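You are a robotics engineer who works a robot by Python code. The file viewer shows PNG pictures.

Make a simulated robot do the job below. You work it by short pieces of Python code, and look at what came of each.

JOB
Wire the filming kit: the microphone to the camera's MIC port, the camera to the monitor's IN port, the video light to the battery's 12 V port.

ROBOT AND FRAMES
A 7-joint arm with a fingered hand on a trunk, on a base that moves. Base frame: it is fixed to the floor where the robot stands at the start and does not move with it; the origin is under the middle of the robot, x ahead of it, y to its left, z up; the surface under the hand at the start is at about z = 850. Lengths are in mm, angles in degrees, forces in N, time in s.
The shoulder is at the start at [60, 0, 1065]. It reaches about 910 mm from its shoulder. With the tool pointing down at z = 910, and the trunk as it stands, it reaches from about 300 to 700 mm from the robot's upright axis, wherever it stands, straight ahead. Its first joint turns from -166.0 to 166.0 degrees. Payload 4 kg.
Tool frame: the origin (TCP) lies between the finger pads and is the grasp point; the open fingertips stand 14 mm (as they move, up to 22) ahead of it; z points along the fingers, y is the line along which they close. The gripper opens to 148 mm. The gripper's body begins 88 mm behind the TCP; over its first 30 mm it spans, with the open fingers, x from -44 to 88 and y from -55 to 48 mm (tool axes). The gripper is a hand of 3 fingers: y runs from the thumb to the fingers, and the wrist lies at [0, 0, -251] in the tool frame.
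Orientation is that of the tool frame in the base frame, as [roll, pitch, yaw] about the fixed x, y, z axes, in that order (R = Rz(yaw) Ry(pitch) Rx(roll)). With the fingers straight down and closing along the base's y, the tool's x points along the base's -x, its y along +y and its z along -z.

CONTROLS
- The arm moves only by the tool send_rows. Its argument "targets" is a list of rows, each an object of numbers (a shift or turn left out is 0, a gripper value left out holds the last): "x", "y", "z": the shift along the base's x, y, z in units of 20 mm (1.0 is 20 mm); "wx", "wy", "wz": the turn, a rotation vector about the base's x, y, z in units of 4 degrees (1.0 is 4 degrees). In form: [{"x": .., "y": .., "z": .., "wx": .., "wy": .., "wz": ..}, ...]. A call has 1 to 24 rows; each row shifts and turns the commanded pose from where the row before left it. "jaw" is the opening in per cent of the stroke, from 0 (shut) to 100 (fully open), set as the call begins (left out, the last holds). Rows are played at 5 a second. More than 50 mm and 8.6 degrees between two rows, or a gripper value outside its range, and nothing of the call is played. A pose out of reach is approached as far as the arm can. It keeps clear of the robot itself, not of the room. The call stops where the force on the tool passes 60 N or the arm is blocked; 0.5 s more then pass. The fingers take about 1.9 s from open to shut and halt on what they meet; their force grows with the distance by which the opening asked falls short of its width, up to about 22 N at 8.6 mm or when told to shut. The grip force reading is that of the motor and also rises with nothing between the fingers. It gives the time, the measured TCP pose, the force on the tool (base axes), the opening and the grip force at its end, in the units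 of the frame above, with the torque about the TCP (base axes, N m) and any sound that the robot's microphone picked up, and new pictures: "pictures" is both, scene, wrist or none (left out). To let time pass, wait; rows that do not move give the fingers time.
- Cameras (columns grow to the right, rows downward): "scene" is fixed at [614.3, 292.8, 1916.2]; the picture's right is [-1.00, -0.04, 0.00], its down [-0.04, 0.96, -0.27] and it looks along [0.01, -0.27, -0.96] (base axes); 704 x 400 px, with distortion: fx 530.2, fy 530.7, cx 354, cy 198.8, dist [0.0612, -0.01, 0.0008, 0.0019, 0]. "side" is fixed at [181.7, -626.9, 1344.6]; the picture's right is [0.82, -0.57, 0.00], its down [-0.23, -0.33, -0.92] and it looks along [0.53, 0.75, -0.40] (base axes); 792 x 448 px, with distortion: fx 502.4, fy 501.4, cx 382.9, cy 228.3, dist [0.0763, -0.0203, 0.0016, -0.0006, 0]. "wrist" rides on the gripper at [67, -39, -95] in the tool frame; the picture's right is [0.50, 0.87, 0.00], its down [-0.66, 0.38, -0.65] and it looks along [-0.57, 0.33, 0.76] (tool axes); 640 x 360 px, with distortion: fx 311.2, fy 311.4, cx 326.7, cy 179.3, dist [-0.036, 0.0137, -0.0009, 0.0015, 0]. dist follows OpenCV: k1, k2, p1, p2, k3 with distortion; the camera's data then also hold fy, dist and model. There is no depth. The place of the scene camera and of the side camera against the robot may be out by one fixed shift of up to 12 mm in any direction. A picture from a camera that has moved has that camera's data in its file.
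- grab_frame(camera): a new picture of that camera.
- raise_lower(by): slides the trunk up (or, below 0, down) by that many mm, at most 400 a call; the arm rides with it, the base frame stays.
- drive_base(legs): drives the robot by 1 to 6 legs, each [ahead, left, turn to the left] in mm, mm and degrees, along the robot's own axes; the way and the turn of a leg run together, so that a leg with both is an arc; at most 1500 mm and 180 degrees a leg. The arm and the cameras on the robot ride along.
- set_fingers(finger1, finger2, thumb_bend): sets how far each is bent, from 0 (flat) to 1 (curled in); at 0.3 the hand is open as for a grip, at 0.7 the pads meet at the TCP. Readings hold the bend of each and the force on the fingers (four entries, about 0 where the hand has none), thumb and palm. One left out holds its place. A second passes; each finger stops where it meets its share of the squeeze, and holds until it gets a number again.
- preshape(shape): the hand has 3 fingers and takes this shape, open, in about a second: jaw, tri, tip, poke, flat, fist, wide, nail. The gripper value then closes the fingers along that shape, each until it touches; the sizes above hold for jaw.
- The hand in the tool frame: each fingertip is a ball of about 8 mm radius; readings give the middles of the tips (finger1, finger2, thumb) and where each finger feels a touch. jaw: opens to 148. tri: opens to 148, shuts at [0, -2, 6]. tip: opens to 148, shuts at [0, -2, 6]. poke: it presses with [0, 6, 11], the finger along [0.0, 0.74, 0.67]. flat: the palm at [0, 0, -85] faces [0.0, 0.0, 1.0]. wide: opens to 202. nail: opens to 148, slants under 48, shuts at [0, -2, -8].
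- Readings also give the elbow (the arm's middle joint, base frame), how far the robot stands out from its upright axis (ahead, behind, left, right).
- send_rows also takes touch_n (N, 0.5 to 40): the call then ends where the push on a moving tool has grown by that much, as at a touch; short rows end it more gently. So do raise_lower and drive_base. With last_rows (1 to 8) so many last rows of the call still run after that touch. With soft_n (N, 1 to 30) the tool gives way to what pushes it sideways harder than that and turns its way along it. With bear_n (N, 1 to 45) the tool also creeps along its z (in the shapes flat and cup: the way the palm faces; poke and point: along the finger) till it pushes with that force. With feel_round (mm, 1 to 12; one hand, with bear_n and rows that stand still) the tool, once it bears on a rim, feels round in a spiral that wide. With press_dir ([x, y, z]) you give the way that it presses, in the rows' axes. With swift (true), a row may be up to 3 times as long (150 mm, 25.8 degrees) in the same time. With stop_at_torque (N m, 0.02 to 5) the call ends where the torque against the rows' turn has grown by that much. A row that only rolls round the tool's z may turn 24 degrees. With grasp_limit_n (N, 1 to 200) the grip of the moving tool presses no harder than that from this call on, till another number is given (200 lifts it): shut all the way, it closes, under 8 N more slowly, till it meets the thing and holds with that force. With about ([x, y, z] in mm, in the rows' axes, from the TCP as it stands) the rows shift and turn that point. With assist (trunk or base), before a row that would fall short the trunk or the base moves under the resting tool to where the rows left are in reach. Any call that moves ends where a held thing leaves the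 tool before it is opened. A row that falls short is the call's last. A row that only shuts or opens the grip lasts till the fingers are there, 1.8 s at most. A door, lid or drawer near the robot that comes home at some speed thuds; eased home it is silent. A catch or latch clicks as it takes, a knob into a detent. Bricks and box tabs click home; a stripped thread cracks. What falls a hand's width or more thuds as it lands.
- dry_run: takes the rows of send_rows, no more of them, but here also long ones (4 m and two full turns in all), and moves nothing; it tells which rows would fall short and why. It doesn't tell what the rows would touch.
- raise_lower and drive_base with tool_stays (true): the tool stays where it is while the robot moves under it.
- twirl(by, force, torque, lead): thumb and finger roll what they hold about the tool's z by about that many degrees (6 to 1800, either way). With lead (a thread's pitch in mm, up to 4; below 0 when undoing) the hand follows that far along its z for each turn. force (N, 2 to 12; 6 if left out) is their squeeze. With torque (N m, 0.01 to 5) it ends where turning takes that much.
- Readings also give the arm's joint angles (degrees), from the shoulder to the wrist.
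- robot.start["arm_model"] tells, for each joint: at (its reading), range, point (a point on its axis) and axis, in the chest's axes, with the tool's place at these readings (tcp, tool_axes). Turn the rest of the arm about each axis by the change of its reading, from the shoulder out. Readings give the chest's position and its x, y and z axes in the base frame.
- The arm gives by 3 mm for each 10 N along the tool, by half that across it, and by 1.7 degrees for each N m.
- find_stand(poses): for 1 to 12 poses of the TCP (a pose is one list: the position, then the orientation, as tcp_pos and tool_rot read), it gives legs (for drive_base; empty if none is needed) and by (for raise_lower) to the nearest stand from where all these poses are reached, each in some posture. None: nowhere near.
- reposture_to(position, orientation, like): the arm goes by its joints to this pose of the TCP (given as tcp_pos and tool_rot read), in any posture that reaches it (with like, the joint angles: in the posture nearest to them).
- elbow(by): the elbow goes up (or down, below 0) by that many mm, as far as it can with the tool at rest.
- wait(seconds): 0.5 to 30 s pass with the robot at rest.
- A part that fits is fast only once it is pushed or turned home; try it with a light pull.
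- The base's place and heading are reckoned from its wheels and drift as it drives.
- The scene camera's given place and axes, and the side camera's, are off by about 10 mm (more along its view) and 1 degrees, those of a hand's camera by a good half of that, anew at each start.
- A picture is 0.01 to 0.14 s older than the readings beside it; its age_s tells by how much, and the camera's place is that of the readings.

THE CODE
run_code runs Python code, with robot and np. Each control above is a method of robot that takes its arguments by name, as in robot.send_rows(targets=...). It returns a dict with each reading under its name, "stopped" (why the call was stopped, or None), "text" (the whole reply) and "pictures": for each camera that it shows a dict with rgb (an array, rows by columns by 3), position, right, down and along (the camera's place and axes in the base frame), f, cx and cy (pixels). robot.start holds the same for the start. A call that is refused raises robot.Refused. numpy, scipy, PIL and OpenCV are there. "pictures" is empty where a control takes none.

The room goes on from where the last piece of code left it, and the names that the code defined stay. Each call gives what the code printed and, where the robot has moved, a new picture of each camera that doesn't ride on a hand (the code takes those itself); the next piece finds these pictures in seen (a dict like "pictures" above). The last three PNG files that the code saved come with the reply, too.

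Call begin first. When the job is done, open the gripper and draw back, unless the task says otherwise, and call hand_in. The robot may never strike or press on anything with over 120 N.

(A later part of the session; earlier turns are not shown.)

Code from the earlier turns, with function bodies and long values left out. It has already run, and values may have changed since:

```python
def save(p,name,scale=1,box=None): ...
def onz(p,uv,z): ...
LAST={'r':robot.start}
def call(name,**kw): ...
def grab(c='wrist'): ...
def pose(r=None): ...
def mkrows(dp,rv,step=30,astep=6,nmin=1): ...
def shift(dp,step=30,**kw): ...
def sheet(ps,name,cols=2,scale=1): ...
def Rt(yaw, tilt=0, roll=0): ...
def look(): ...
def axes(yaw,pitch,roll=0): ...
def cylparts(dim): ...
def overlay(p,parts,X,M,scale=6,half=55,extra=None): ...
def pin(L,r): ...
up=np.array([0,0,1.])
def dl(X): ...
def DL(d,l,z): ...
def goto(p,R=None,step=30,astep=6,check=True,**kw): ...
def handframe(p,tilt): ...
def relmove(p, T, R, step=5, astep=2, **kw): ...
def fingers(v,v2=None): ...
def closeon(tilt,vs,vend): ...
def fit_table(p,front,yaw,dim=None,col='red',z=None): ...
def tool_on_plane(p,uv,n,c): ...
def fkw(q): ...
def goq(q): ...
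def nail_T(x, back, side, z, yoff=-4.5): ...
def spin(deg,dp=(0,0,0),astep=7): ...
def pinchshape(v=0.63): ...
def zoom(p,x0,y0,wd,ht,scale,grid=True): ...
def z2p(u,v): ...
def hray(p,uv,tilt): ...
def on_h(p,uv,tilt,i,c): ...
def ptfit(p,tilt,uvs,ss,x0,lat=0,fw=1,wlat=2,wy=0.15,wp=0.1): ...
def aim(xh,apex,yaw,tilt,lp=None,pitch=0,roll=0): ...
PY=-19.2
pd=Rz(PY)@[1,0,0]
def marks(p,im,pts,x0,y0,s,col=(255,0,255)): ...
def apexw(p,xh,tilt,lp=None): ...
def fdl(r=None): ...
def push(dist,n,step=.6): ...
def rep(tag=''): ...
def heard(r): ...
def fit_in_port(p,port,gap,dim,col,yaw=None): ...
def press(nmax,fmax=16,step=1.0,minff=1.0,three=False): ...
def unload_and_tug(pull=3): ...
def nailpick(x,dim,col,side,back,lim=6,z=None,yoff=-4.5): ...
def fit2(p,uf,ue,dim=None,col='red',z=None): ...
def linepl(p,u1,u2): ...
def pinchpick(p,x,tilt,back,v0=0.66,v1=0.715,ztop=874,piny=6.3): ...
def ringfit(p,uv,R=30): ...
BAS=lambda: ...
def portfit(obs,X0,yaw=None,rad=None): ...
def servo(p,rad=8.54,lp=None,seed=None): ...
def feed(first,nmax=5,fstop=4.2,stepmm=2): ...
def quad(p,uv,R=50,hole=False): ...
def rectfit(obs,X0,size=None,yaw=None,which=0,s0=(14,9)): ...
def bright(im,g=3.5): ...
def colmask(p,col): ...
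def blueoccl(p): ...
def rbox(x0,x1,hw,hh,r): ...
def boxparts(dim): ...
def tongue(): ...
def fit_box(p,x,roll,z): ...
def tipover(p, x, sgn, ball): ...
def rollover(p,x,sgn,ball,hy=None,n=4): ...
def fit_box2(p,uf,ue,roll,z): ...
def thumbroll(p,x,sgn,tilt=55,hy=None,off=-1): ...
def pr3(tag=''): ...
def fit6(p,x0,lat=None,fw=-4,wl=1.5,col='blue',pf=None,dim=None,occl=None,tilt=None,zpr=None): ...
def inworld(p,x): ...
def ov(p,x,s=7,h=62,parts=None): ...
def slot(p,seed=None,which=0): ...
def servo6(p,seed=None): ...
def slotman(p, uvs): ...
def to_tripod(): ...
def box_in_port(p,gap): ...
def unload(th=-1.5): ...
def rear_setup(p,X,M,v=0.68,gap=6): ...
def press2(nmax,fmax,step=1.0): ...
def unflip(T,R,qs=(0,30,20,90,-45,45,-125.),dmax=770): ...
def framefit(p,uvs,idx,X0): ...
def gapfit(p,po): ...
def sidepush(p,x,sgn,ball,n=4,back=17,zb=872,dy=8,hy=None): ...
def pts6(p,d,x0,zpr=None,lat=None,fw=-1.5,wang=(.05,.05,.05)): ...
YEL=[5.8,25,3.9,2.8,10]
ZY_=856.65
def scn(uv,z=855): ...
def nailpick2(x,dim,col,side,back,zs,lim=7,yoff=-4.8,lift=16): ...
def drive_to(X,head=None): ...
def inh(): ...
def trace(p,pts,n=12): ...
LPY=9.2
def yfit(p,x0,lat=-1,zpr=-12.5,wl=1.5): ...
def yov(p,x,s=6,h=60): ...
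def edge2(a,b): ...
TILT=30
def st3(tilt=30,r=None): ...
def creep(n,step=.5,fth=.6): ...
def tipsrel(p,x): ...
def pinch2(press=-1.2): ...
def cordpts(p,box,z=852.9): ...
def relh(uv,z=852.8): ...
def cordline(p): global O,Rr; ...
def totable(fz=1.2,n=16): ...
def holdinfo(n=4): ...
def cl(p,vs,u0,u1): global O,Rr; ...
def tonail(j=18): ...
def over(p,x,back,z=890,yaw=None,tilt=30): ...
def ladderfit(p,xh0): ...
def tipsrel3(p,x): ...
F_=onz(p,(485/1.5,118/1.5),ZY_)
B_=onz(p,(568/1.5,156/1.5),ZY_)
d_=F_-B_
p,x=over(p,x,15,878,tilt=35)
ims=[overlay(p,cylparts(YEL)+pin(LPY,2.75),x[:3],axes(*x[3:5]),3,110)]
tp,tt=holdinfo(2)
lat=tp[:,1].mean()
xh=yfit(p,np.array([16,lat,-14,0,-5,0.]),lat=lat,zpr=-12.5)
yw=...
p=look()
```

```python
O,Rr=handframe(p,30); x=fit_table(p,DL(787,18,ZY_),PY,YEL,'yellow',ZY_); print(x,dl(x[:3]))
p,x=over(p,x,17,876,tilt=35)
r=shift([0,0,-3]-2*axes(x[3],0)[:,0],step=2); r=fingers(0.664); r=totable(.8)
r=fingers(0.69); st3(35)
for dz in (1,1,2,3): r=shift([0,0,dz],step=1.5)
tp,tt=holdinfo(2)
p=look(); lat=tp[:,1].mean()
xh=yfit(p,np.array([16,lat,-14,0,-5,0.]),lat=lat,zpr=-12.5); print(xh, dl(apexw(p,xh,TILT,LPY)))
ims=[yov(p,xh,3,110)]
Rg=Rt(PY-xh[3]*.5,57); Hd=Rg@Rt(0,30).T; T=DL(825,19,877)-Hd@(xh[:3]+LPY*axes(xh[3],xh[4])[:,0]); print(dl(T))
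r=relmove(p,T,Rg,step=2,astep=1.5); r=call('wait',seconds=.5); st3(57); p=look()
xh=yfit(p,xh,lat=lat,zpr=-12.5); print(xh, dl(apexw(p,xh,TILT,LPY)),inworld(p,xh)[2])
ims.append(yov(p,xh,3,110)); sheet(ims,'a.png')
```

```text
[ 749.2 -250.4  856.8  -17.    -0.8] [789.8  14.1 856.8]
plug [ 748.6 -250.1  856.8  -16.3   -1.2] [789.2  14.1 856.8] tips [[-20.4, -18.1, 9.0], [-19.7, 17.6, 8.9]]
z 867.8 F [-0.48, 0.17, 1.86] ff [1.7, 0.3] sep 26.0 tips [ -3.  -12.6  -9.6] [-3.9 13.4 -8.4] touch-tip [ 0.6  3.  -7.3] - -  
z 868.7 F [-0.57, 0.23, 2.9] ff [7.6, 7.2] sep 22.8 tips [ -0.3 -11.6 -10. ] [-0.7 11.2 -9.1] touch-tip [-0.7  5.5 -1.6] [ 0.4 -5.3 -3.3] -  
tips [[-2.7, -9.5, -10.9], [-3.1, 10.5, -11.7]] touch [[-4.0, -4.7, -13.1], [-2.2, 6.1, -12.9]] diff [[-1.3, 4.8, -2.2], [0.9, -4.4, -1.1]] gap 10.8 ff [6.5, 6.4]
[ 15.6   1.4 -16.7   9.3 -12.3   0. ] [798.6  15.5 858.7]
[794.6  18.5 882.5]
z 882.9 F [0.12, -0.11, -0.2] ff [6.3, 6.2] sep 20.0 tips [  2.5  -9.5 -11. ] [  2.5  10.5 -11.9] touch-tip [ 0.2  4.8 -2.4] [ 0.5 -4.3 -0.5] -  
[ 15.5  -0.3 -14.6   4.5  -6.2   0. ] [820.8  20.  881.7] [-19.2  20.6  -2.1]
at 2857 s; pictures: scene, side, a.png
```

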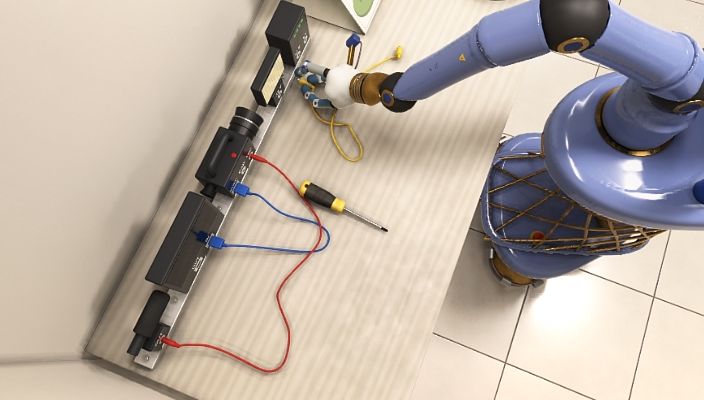

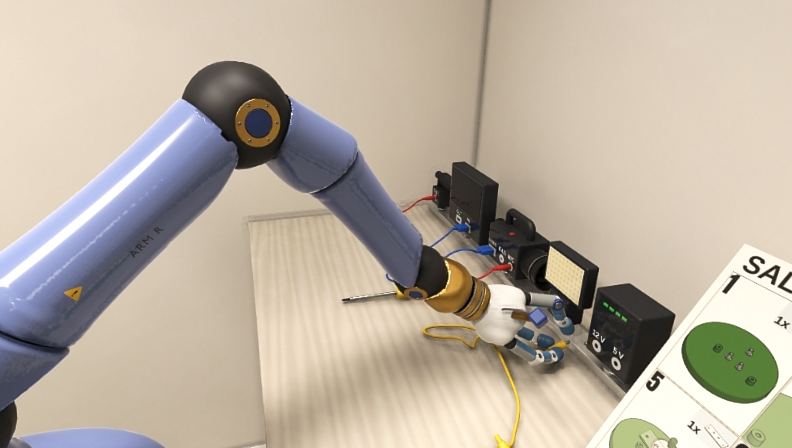

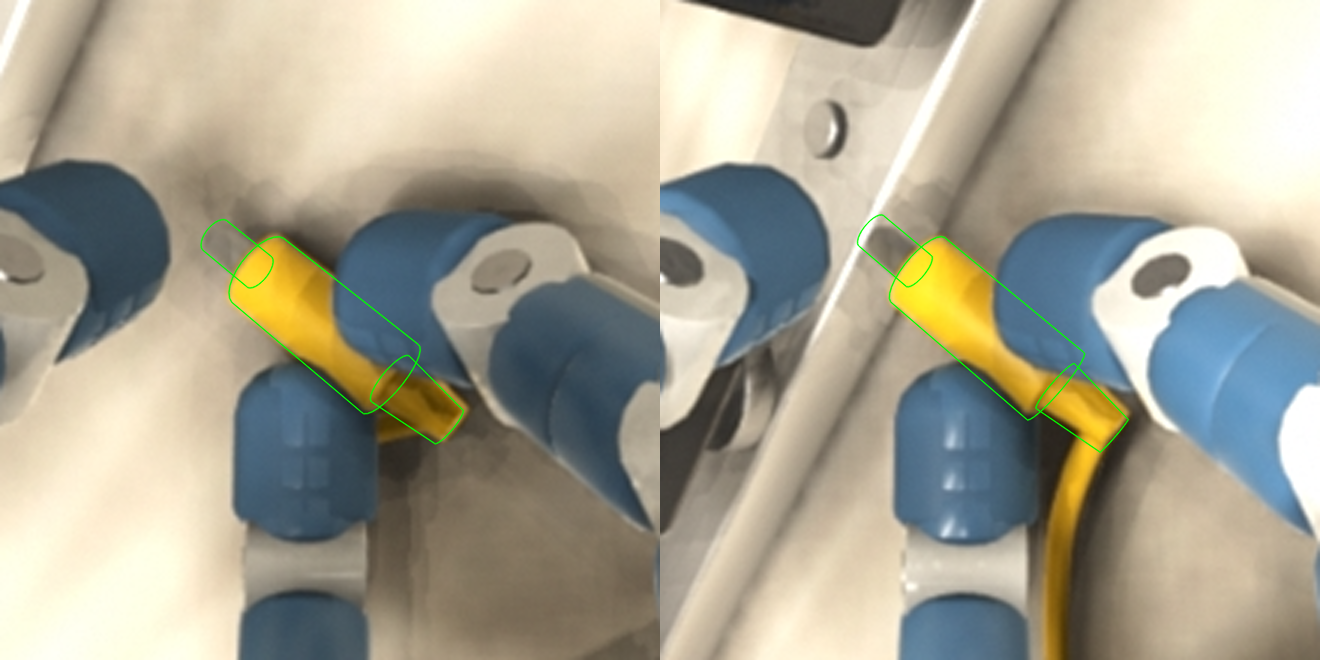

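```python
def mf(r): return np.array(r.get('mean force',r['ft_force']))
def stepmove(dv,n,cond,show=True):
    for i in range(n):
        r=call('send_rows',targets=mkrows(dv,[0,0,0],1.0)+[{}]*3)
        F=mf(r)@BAS()
        if cond(F,r) or r['stopped']: break
    if show: print(i,'F',F.round(1),dl(np.array(r['tcp_pos'])),end=' '); st3(57)
    return r
r=shift(-4*up,step=2); r=shift(20*pd,step=2,touch_n=2); r=call('wait',seconds=.5); st3(57)
ims=[zoom(grab(),255,60,160,150,3,False)]
r=stepmove([0,0,-.8],14,lambda F,r:F[2]>1.2); ims.append(zoom(grab(),255,60,160,150,3,False))
sheet(ims,'a.png',2); p=look(); print(dl(apexw(p,xh,TILT,LPY)))
```

```text
z 877.9 F [0.03, -0.04, -0.35] ff [6.4, 6.1] sep 20.0 tips [  2.5  -9.5 -11. ] [  2.5  10.5 -11.9] touch-tip [-0.1  5.1 -2.7] [ 0.6 -4.4 -0.7] -  
6 F [0.1 0.2 1.9] [812.9  22.2 874.3] z 874.3 F [0.19, 0.14, 1.94] ff [6.9, 6.7] sep 20.0 tips [  2.5  -9.5 -11. ] [  2.5  10.5 -11.9] touch-tip [-1.1  3.9 -1.5] [ 1.3 -4.2 -0.7] -  
[842.8  18.7 871.2]
at 2867 s; pictures: scene, side, a.png
```

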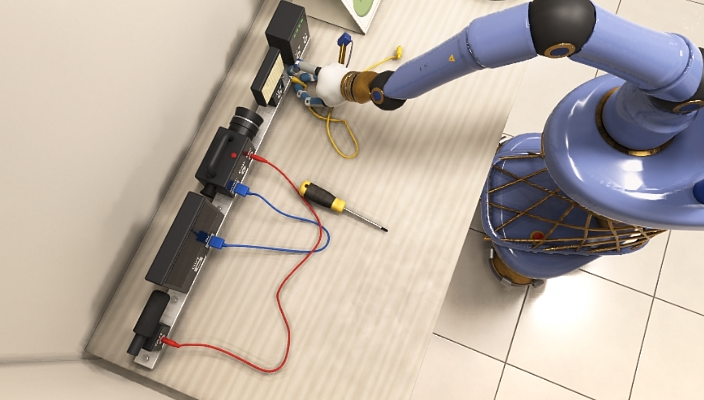

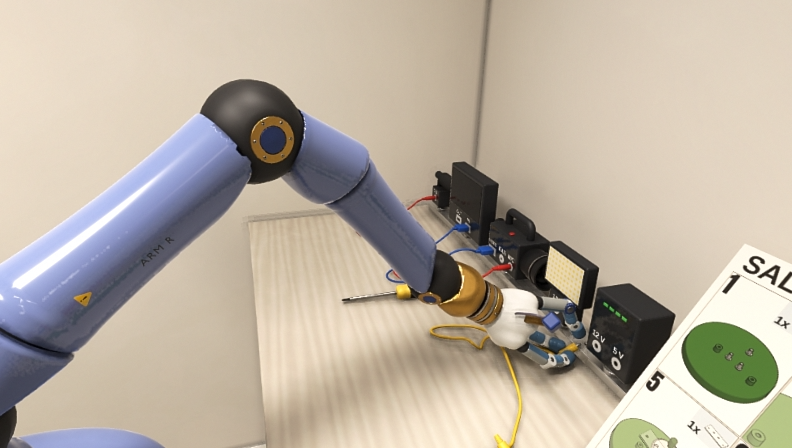

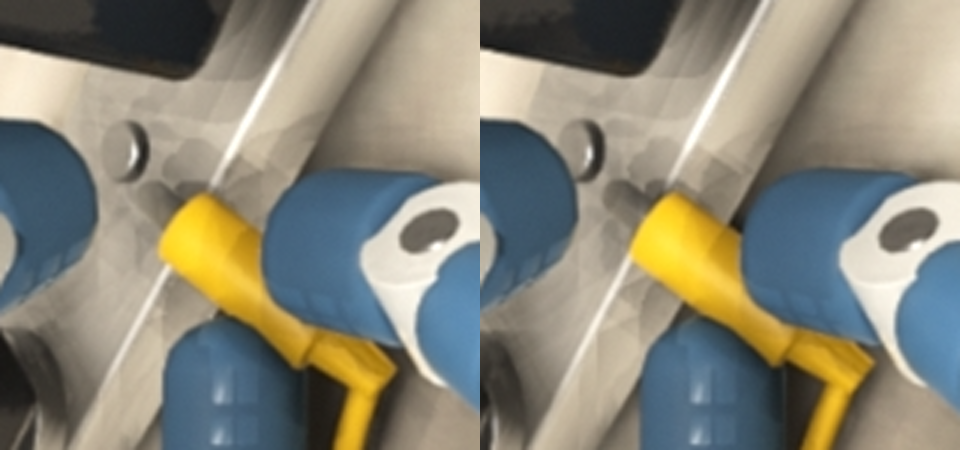

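```python
ims=[]
def snapz(): ims.append(zoom(grab(),255,60,160,150,3,False))
r=fingers(0.668); st3(57); snapz()
r=stepmove(0.35*pd-0.7*up,5,lambda F,r:F[2]>1.2 or F[0]<-1.5); snapz()
r=stepmove(0.35*pd-0.7*up,6,lambda F,r:F[2]>1.2 or F[0]<-1.5); snapz()
sheet(ims,'a.png',3); p=look(); x=ladderfit(p,np.array([15,0,-9,0,-5,0.])); print(x,dl(x[:3]),tipsrel3(p,x))
```

```text
z 873.4 F [-0.09, -0.2, 0.63] ff [0.1, 0.1] sep 28.1 tips [  0.6 -13.9  -9.8] [ 0.7 14.2 -9.8]  
4 F [ 0.3 -0.2 -0.2] [815.3  21.9 869.6] z 869.6 F [0.23, -0.24, -0.22] ff [0.1, 0.1] sep 27.3 tips [  1.1 -13.1  -9.8] [ 0.7 14.2 -9.8]  
2 F [-0.3  0.5  1.5] [815.3  22.1 869.4] z 869.4 F [-0.11, 0.52, 1.52] ff [1.2, 1.9] sep 26.0 tips [  1.1 -13.1  -9.8] [ 1.7 12.9 -9.2] touch-tip [-0.  -1.2 -6.3] [ 0.5  1.8 -8.1] -  
[ 774.2 -260.5  865.2  -39.5   20.9] [816.8  12.9 865.2] [[-2.4 -5.7 -5.7]
 [-8.1 19.5 -2.9]]
at 2876 s; pictures: scene, side, a.png
```

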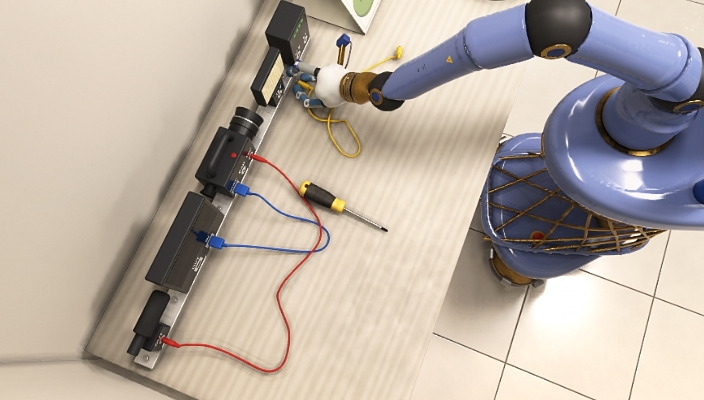

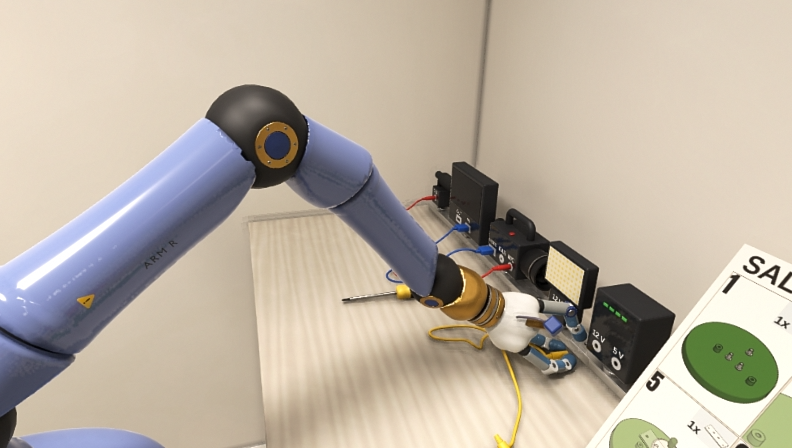

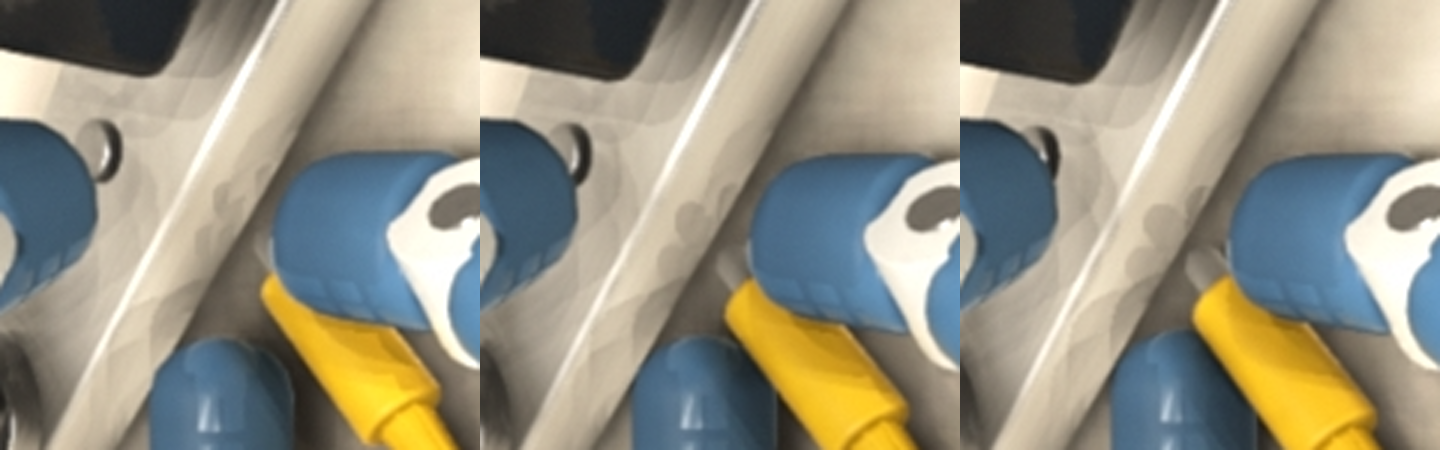

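```python
r=shift([0,0,3]); r=fingers(0.64); r=shift(10*up-12*pd,step=3); p=look()
r=goto(DL(795,17,888),Rt(PY-8,35),step=4,astep=3); r=call('wait',seconds=.5); p=look()
x=fit_table(p,DL(818,16,ZY_),PY-10,YEL,'yellow',ZY_); print(x,dl(x[:3]),tipsrel(p,x)[0])
save(overlay(p,cylparts(YEL)+pin(LPY,2.75),x[:3],axes(*x[3:5]),3,150),'a.png')
```

```text
[ 779.9 -256.8  856.7  -25.    -0.4] [820.9  18.3 856.7] [[-29.6 -21.6  21.6]
 [-28.3  12.3  21.2]]
at 2882 s; pictures: scene, side, a.png
```

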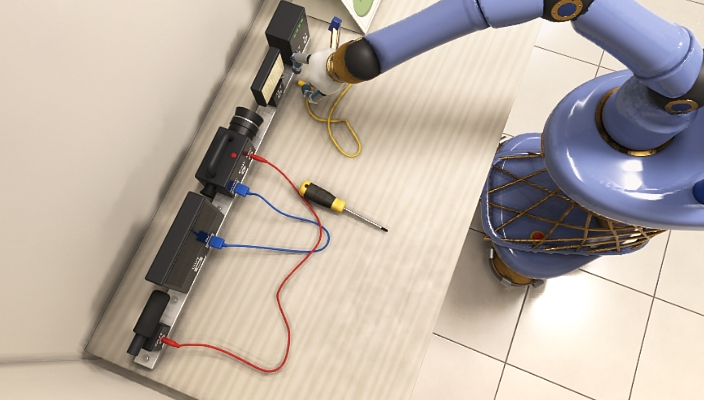

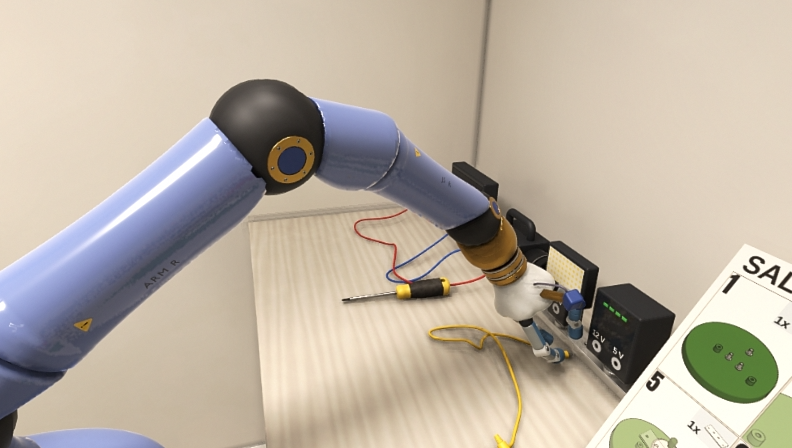

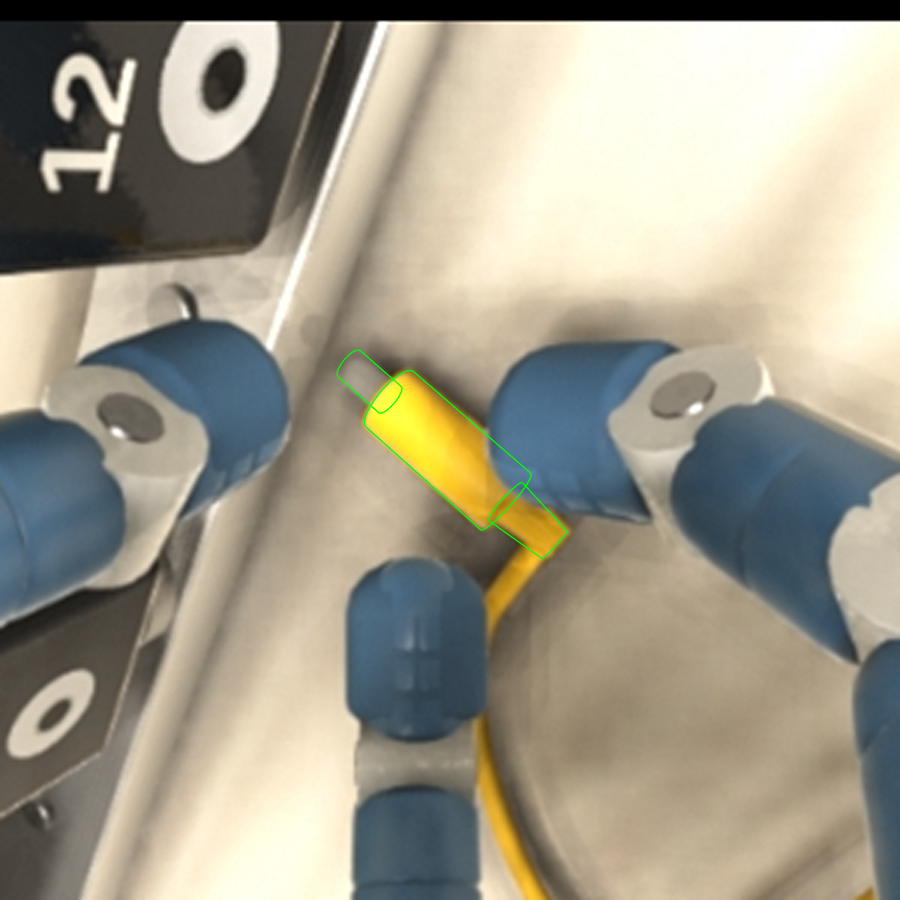

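```python
p,x=over(p,x,19.5,876,tilt=35); print(LAST['r']['finger forces'])
r=shift([0,0,-3]-1*axes(x[3],0)[:,0],step=2); r=fingers(0.664); r=totable(.5)
r=fingers(0.679); st3(35)
for dz in (1,1,2,3): r=shift([0,0,dz],step=1.5)
tp,tt=holdinfo(2)
p=look(); lat=tp[:,1].mean()
xh=yfit(p,np.array([18,lat,-14,0,-5,0.]),lat=lat,zpr=-12.5); print(xh, dl(apexw(p,xh,TILT,LPY)))
save(yov(p,xh,4,110),'a.png')
```

```text
plug [ 778.9 -257.   856.8  -24.3   -0.6] [820.   17.7 856.8] tips [[-22.2, -16.8, 8.5], [-21.7, 17.1, 8.3]]
[0.1, 0.0, 0.0, 0.1, 0.0, 0.0]
z 868.6 F [0.46, 0.15, 1.95] ff [1.5, 1.2] sep 26.7 tips [ -4.1 -13.5 -10. ] [-5.2 13.2 -9.6] touch-tip [ 0.8  4.7 -7.6] [ 1.9 -5.8 -8.4] -  
z 867.7 F [-0.27, -0.08, 1.11] ff [2.3, 2.2] sep 23.3 tips [ -0.5 -11.3  -8.8] [-0.7 12.  -8.6] touch-tip [ 0.7  5.5 -1.8] [ 0.3 -6.4 -0.5] -  
tips [[-1.8, -11.6, -9.2], [-1.4, 12.0, -8.6]] touch [[-2.2, -5.3, -10.7], [-1.9, 5.8, -10.6]] diff [[-0.4, 6.3, -1.5], [-0.5, -6.2, -2.1]] gap 11.1 ff [2.0, 2.0]
[ 19.2  -2.4 -12.2  -4.7  -0.4   0. ] [830.3  13.8 865.2]
at 2897 s; pictures: scene, side, a.png
```

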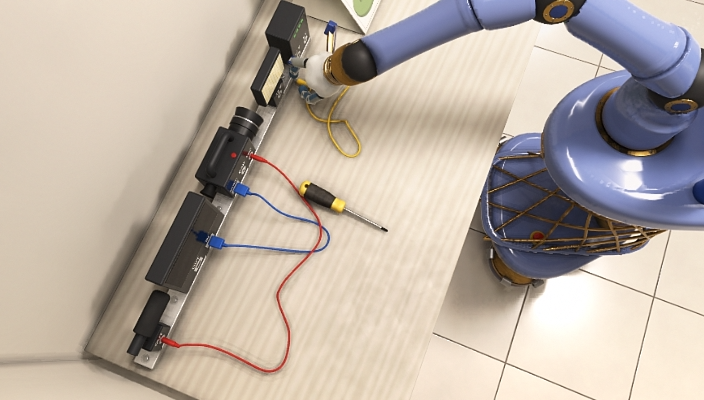

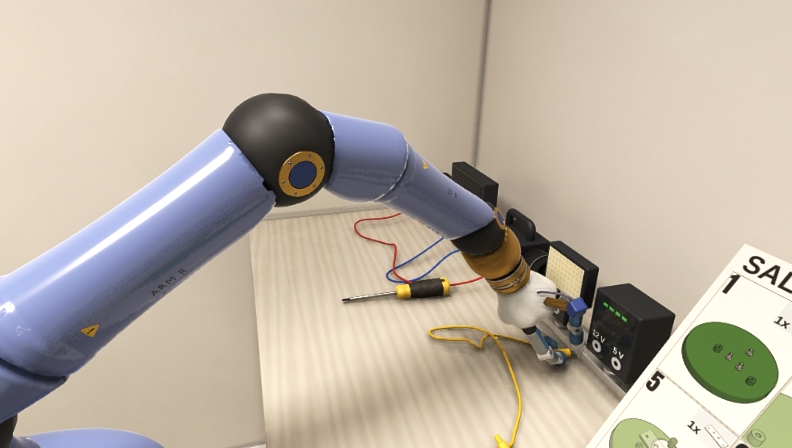

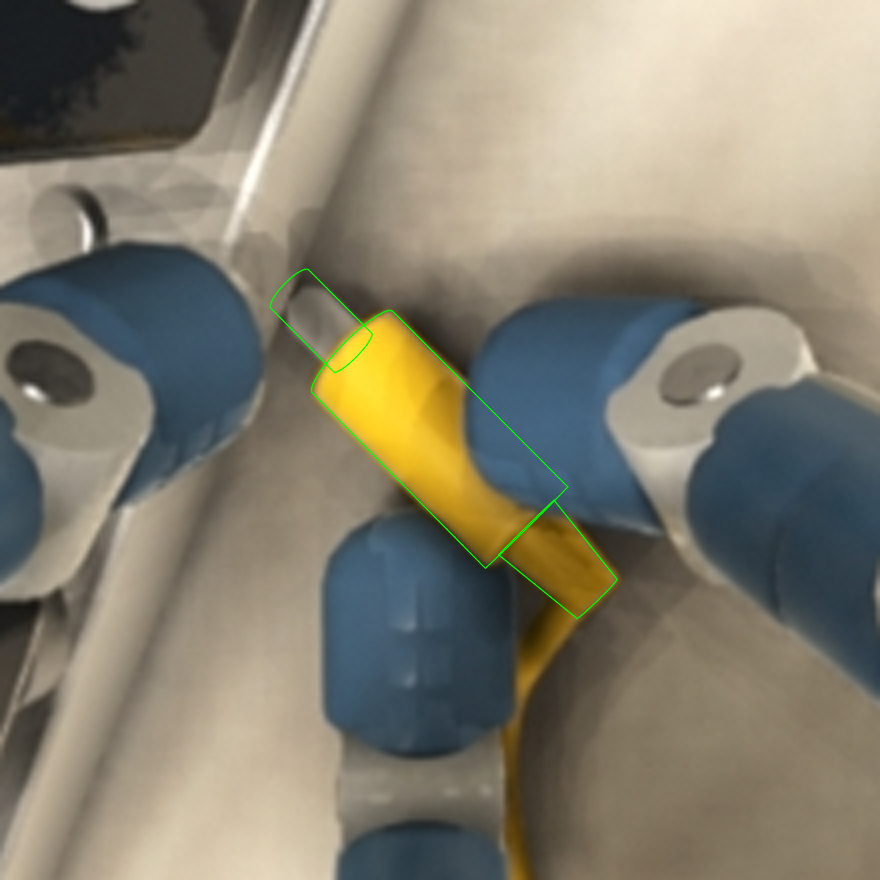

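```python
xh[4]=-2.5
Rg=Rt(PY+1,56); Hd=Rg@Rt(0,30).T; T=DL(828,18,878)-Hd@(xh[:3]+LPY*axes(xh[3],xh[4])[:,0]); print(dl(T))
r=relmove(p,T,Rg,step=1.5,astep=1.2); r=call('wait',seconds=.5); st3(56); p=look()
x_=yfit(p,xh,lat=lat,zpr=-12); print(x_, dl(apexw(p,x_,TILT,LPY)),inworld(p,x_)[2])
ims=[]; snapz()
r=stepmove(1.0*pd,14,lambda F,r:F[0]<-.9 or min(r['finger forces'][:2])<1); snapz()
r=stepmove([0,0,-.7],14,lambda F,r:F[2]>1.0 or min(r['finger forces'][:2])<1); snapz()
sheet(ims,'a.png',3)
```

```text
[796.9  20.5 876.9]
z 876.4 F [0.14, -0.12, -0.04] ff [1.8, 1.8] sep 23.5 tips [  2.4 -11.6  -9.1] [ 2.8 11.9 -8.2] touch-tip [ 0.1  7.3 -0.7] [-0.3 -6.1 -2.4] -  
[ 18.5  -2.  -14.   -2.8  -5.3   0. ] [830.4  20.1 875.5] [-20.8  20.3   1.3]
13 F [0.1 0.2 0.2] [810.3  22.5 876.2] z 876.2 F [0.17, 0.13, 0.18] ff [1.8, 1.7] sep 23.5 tips [  2.6 -11.6  -9.1] [ 3.  11.9 -8.1] touch-tip [ 0.9  7.1 -1.4] [-0.6 -5.3 -1.6] -  
9 F [-0.   0.   1.3] [810.1  23.  869.6] z 869.6 F [0.01, 0.03, 1.3] ff [2.0, 2.4] sep 22.9 tips [  3.1 -11.2  -7.4] [ 2.3 11.7 -7.7] touch-tip [ 0.4  6.7 -2.9] [ 1.3 -5.6 -1.5] -
at 2923 s; pictures: scene, side, a.png
```

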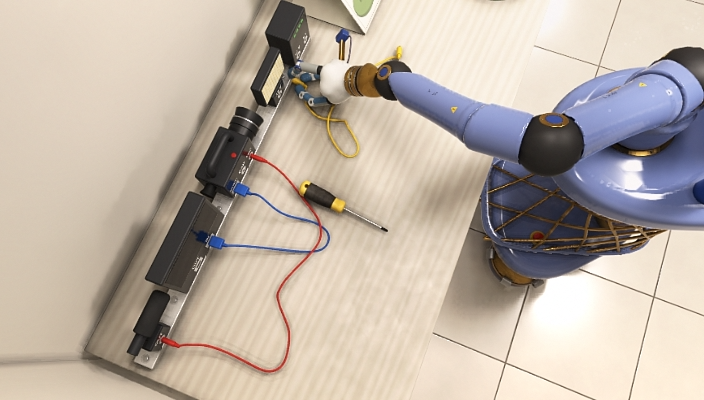

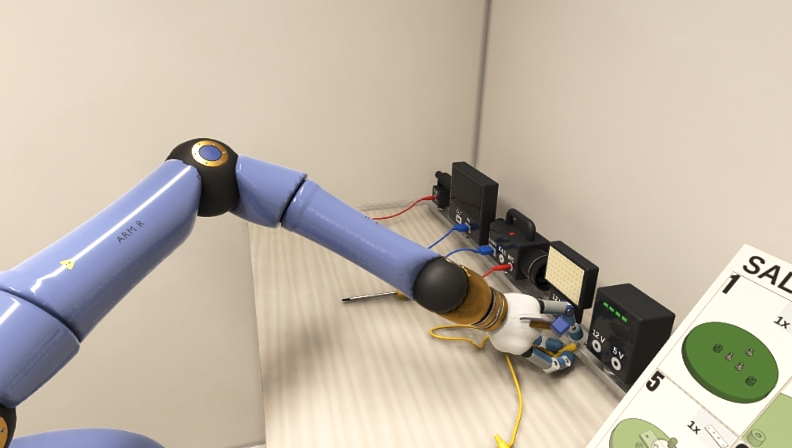

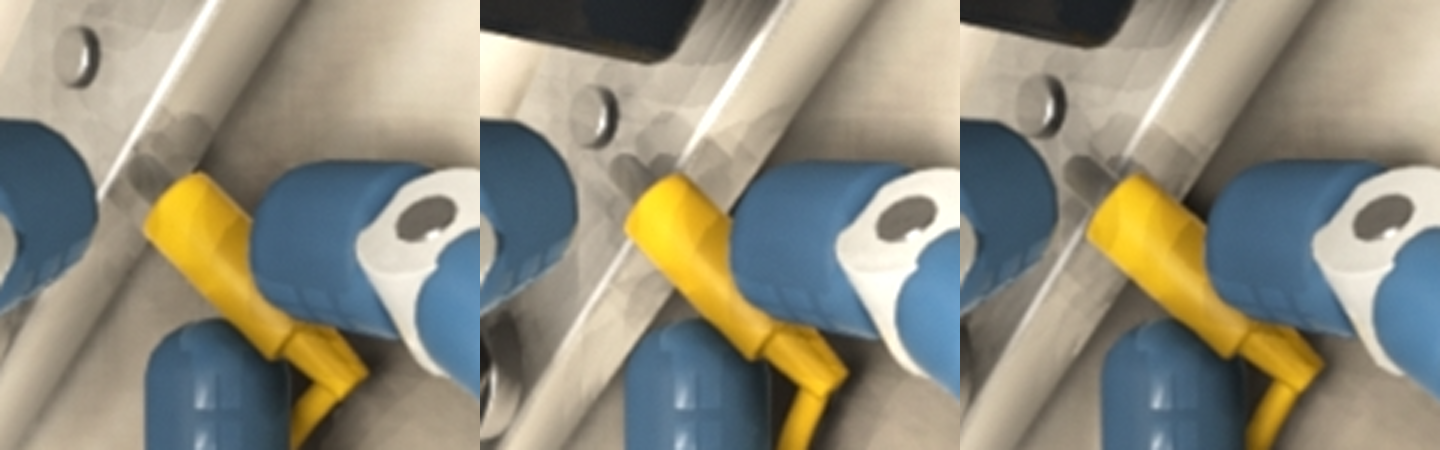

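```python
ims=[]
for i in range(9):
    r=call('send_rows',targets=mkrows(0.8*pd-0.5*up,[0,0,0],1)+[{}]*3); F=mf(r)@BAS(); print(F.round(1),dl(np.array(r['tcp_pos'])),end=' '); st3(32); snapz()
    if r['stopped'] or min(r['finger forces'][:2])<.5 or F[0]<-5 or F[2]>6: break
sheet(ims,'a.png',3)
```

```text
[0.2 0.5 2.6] [811.6  22.5 869. ] z 869.0 F [0.34, 0.45, 2.62] ff [1.8, 2.3] sep 24.1 tips [ -1.4 -14.2  -9.3] [-1.6  9.9 -9.1] touch-tip [-0.6  7.  -1.5] [ 0.2 -6.5 -1.2] - stopped in row 4: the held thing left th
at 2924 s; pictures: scene, side, a.png
```

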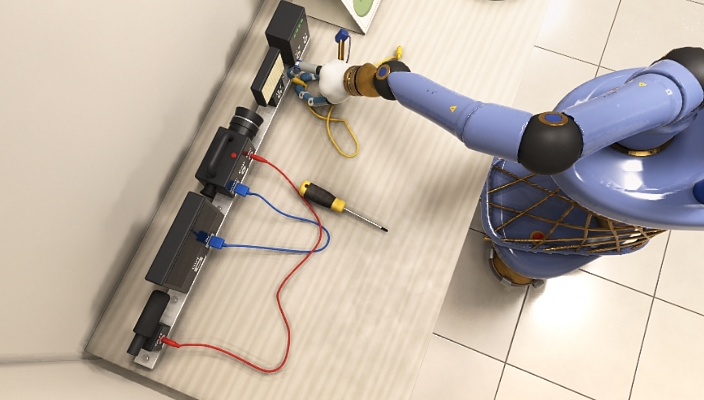

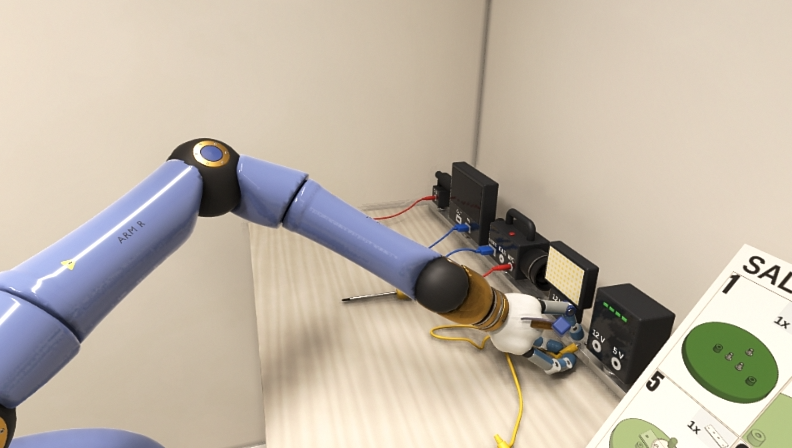

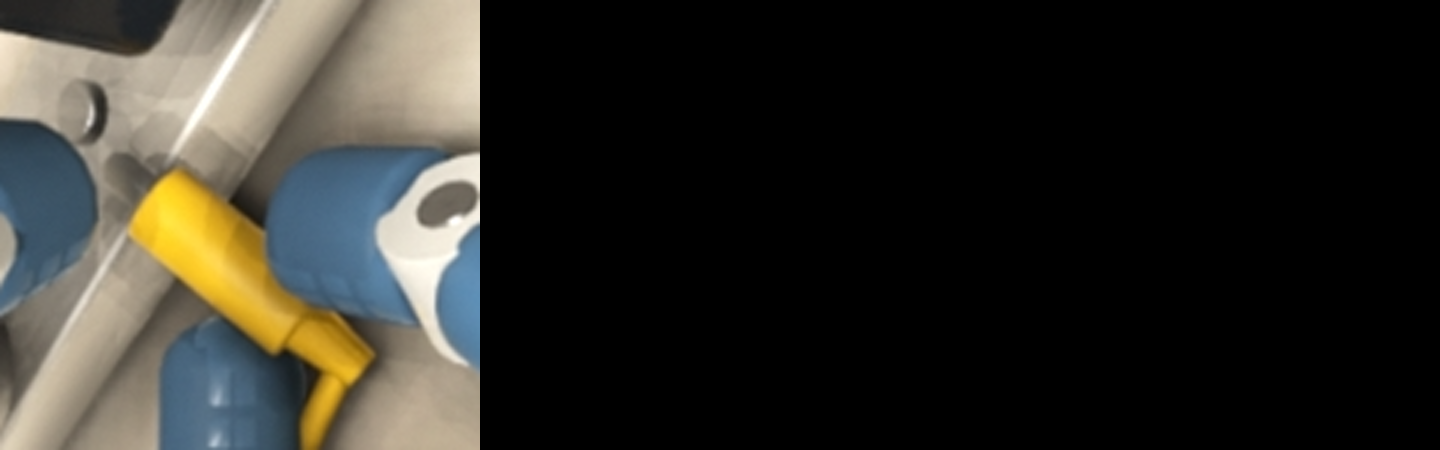

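```python
ims=[]
for i in range(9):
    F=mf(LAST['r'])@BAS(); dz=-.5 if F[2]<2.5 else 0
    r=call('send_rows',targets=mkrows(1.0*pd+dz*up,[0,0,0],1)+[{}]*3); F=mf(r)@BAS(); print(F.round(1),dl(np.array(r['tcp_pos'])),end=' '); st3(32); snapz()
    if r['stopped'] or min(r['finger forces'][:2])<.5 or F[0]<-5 or F[2]>6: break
sheet(ims,'a.png',3)
```

```text
[0.5 0.2 2. ] [812.   24.2 870.6] z 870.6 F [0.5, 0.05, 2.03] ff [2.5, 1.1] sep 25.1 tips [ -6.7 -13.2 -10. ] [-3.7 11.7 -8.2] touch-tip [-0.7  2.7 -3.4] [-1.  -5.5 -1.3] -  
[-0.6  0.   1.4] [812.9  21.8 870.9] z 870.9 F [-0.57, 0.22, 1.37] ff [1.9, 2.4] sep 24.1 tips [ -0.8 -11.8  -7.9] [-4.  12.1 -9. ] touch-tip [-1.3  6.8 -1.5] [ 1.2 -5.2 -0.2] -  
[-0.7  0.6  0.2] [813.1  22.1 870.8] z 870.8 F [-0.5, 0.8, 0.2] ff [0.8, 0.9] sep 26.0 tips [  3.2 -13.7  -6.4] [ 1.9 12.2 -4.8] touch-tip [-1.6  7.6 -0.3] [ 0.8 -7.5 -1.7] - stopped in row 3: the held thing left th
at 2928 s; pictures: scene, side, a.png
```

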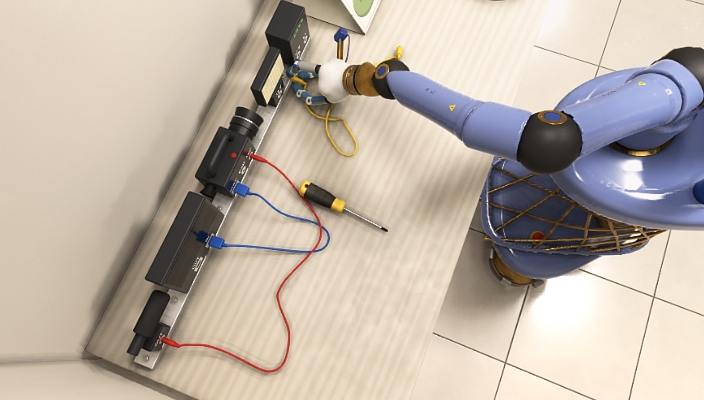

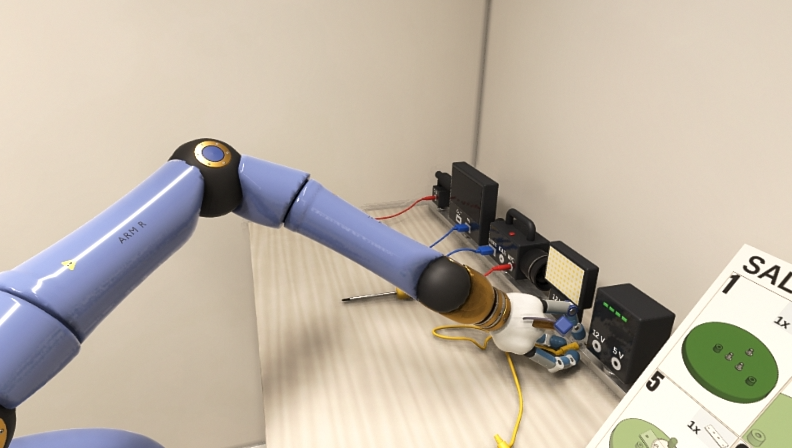

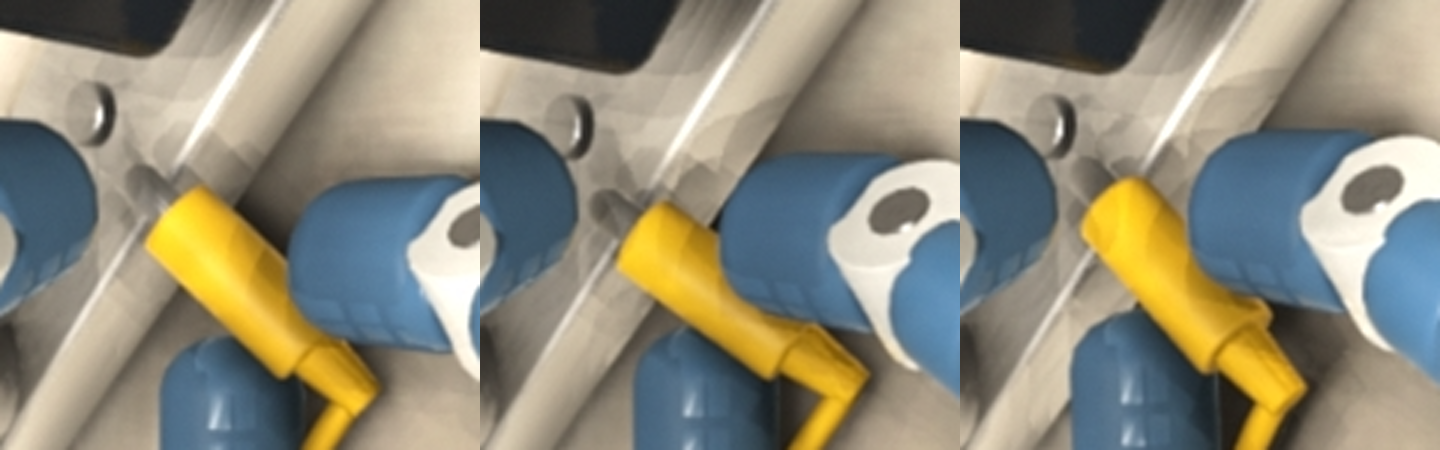

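```python
ims=[]
for i in range(3):
    r=call('wait',seconds=.7); st3(32); snapz()
sheet(ims,'a.png',3); save(grab('side'),'c.png',8,box=(510,300,620,390))
```

```text
z 871.6 F [0.28, -0.32, 1.71] ff [0.9, 0.7] sep 25.5 tips [ -6.6 -13.5 -11.8] [-5.4 11.8 -9.4] touch-tip [-0.8  5.8 -1.8] [-0.7 -4.9 -0.9] -  
z 872.4 F [0.16, -0.05, 0.18] ff [1.1, 1.0] sep 25.5 tips [ -0.4 -13.2  -6.9] [-0.1 12.3 -7.4] touch-tip [ 0.7  7.3 -0.5] [-0.2 -5.7  0.1] -  
z 872.1 F [0.29, -0.13, 1.62] ff [0.4, 0.5] sep 24.9 tips [ -1.  -12.5  -7.6] [-1.5 12.4 -7.2] touch-tip [-0.   6.7 -0.4] [ 0.9 -6.6 -0.3] -
at 2930 s; pictures: scene, side, a.png, c.png
```

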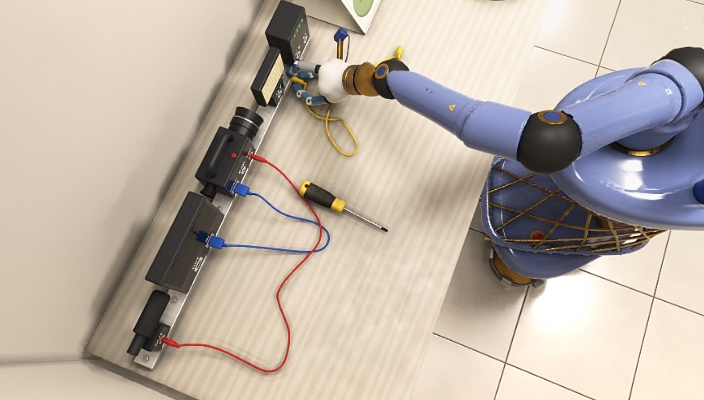

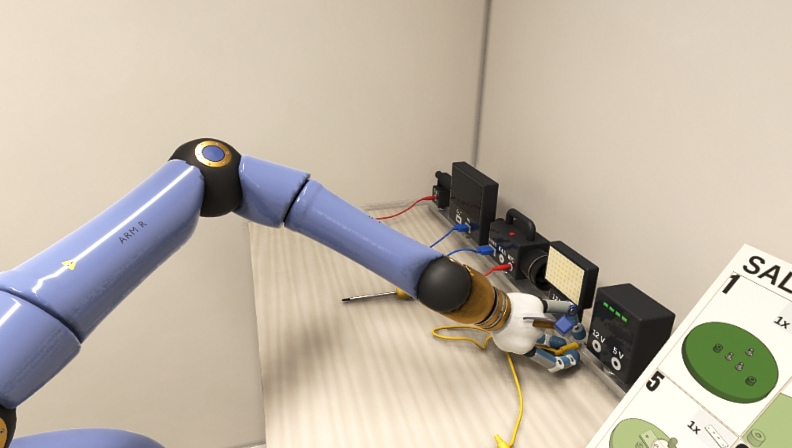

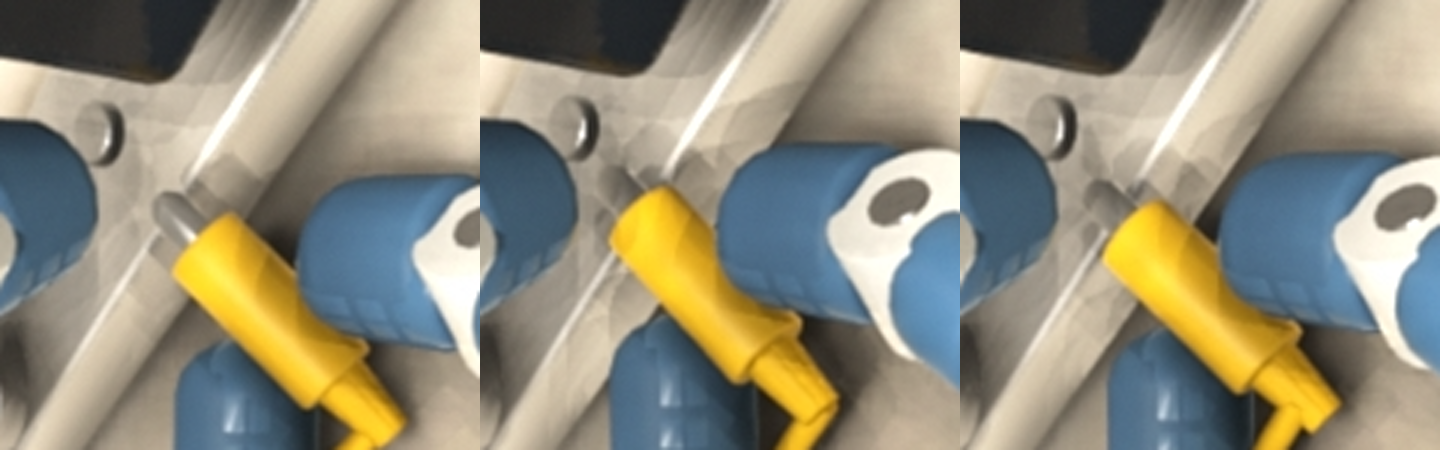

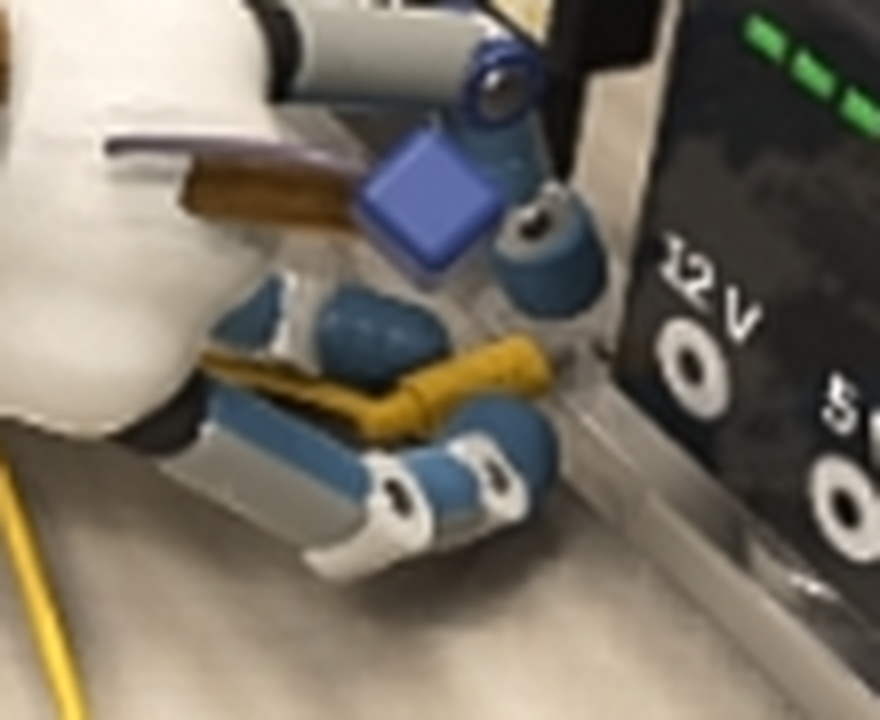

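```python
ims=[]
r=fingers(0.684); st3(32); snapz()
for i in range(2):
    r=call('wait',seconds=.7); st3(32); snapz()
sheet(ims,'a.png',3); save(grab('side'),'c.png',8,box=(510,300,620,390))
```

```text
z 872.3 F [-0.05, 0.18, 0.81] ff [5.3, 4.8] sep 22.6 tips [ -4.7 -11.7  -9.5] [-3.6 10.9 -9.5] touch-tip [1.  5.5 0.3] [ 0.3 -4.1  0.2] -  
z 872.4 F [0.02, 0.1, 0.01] ff [5.2, 4.8] sep 21.3 tips [ -5.1 -10.4  -9.4] [-3.6 10.9 -9.5] touch-tip [1.6 5.1 0.6] [ 0.1 -4.7  0.2] -  
z 872.4 F [-0.32, 0.06, 0.54] ff [5.2, 4.9] sep 21.3 tips [ -5.1 -10.4  -9.4] [-3.6 10.9 -9.5] touch-tip [1.6 5.  0.5] [-0.  -5.2  0.4] -
at 2932 s; pictures: scene, side, a.png, c.png
```

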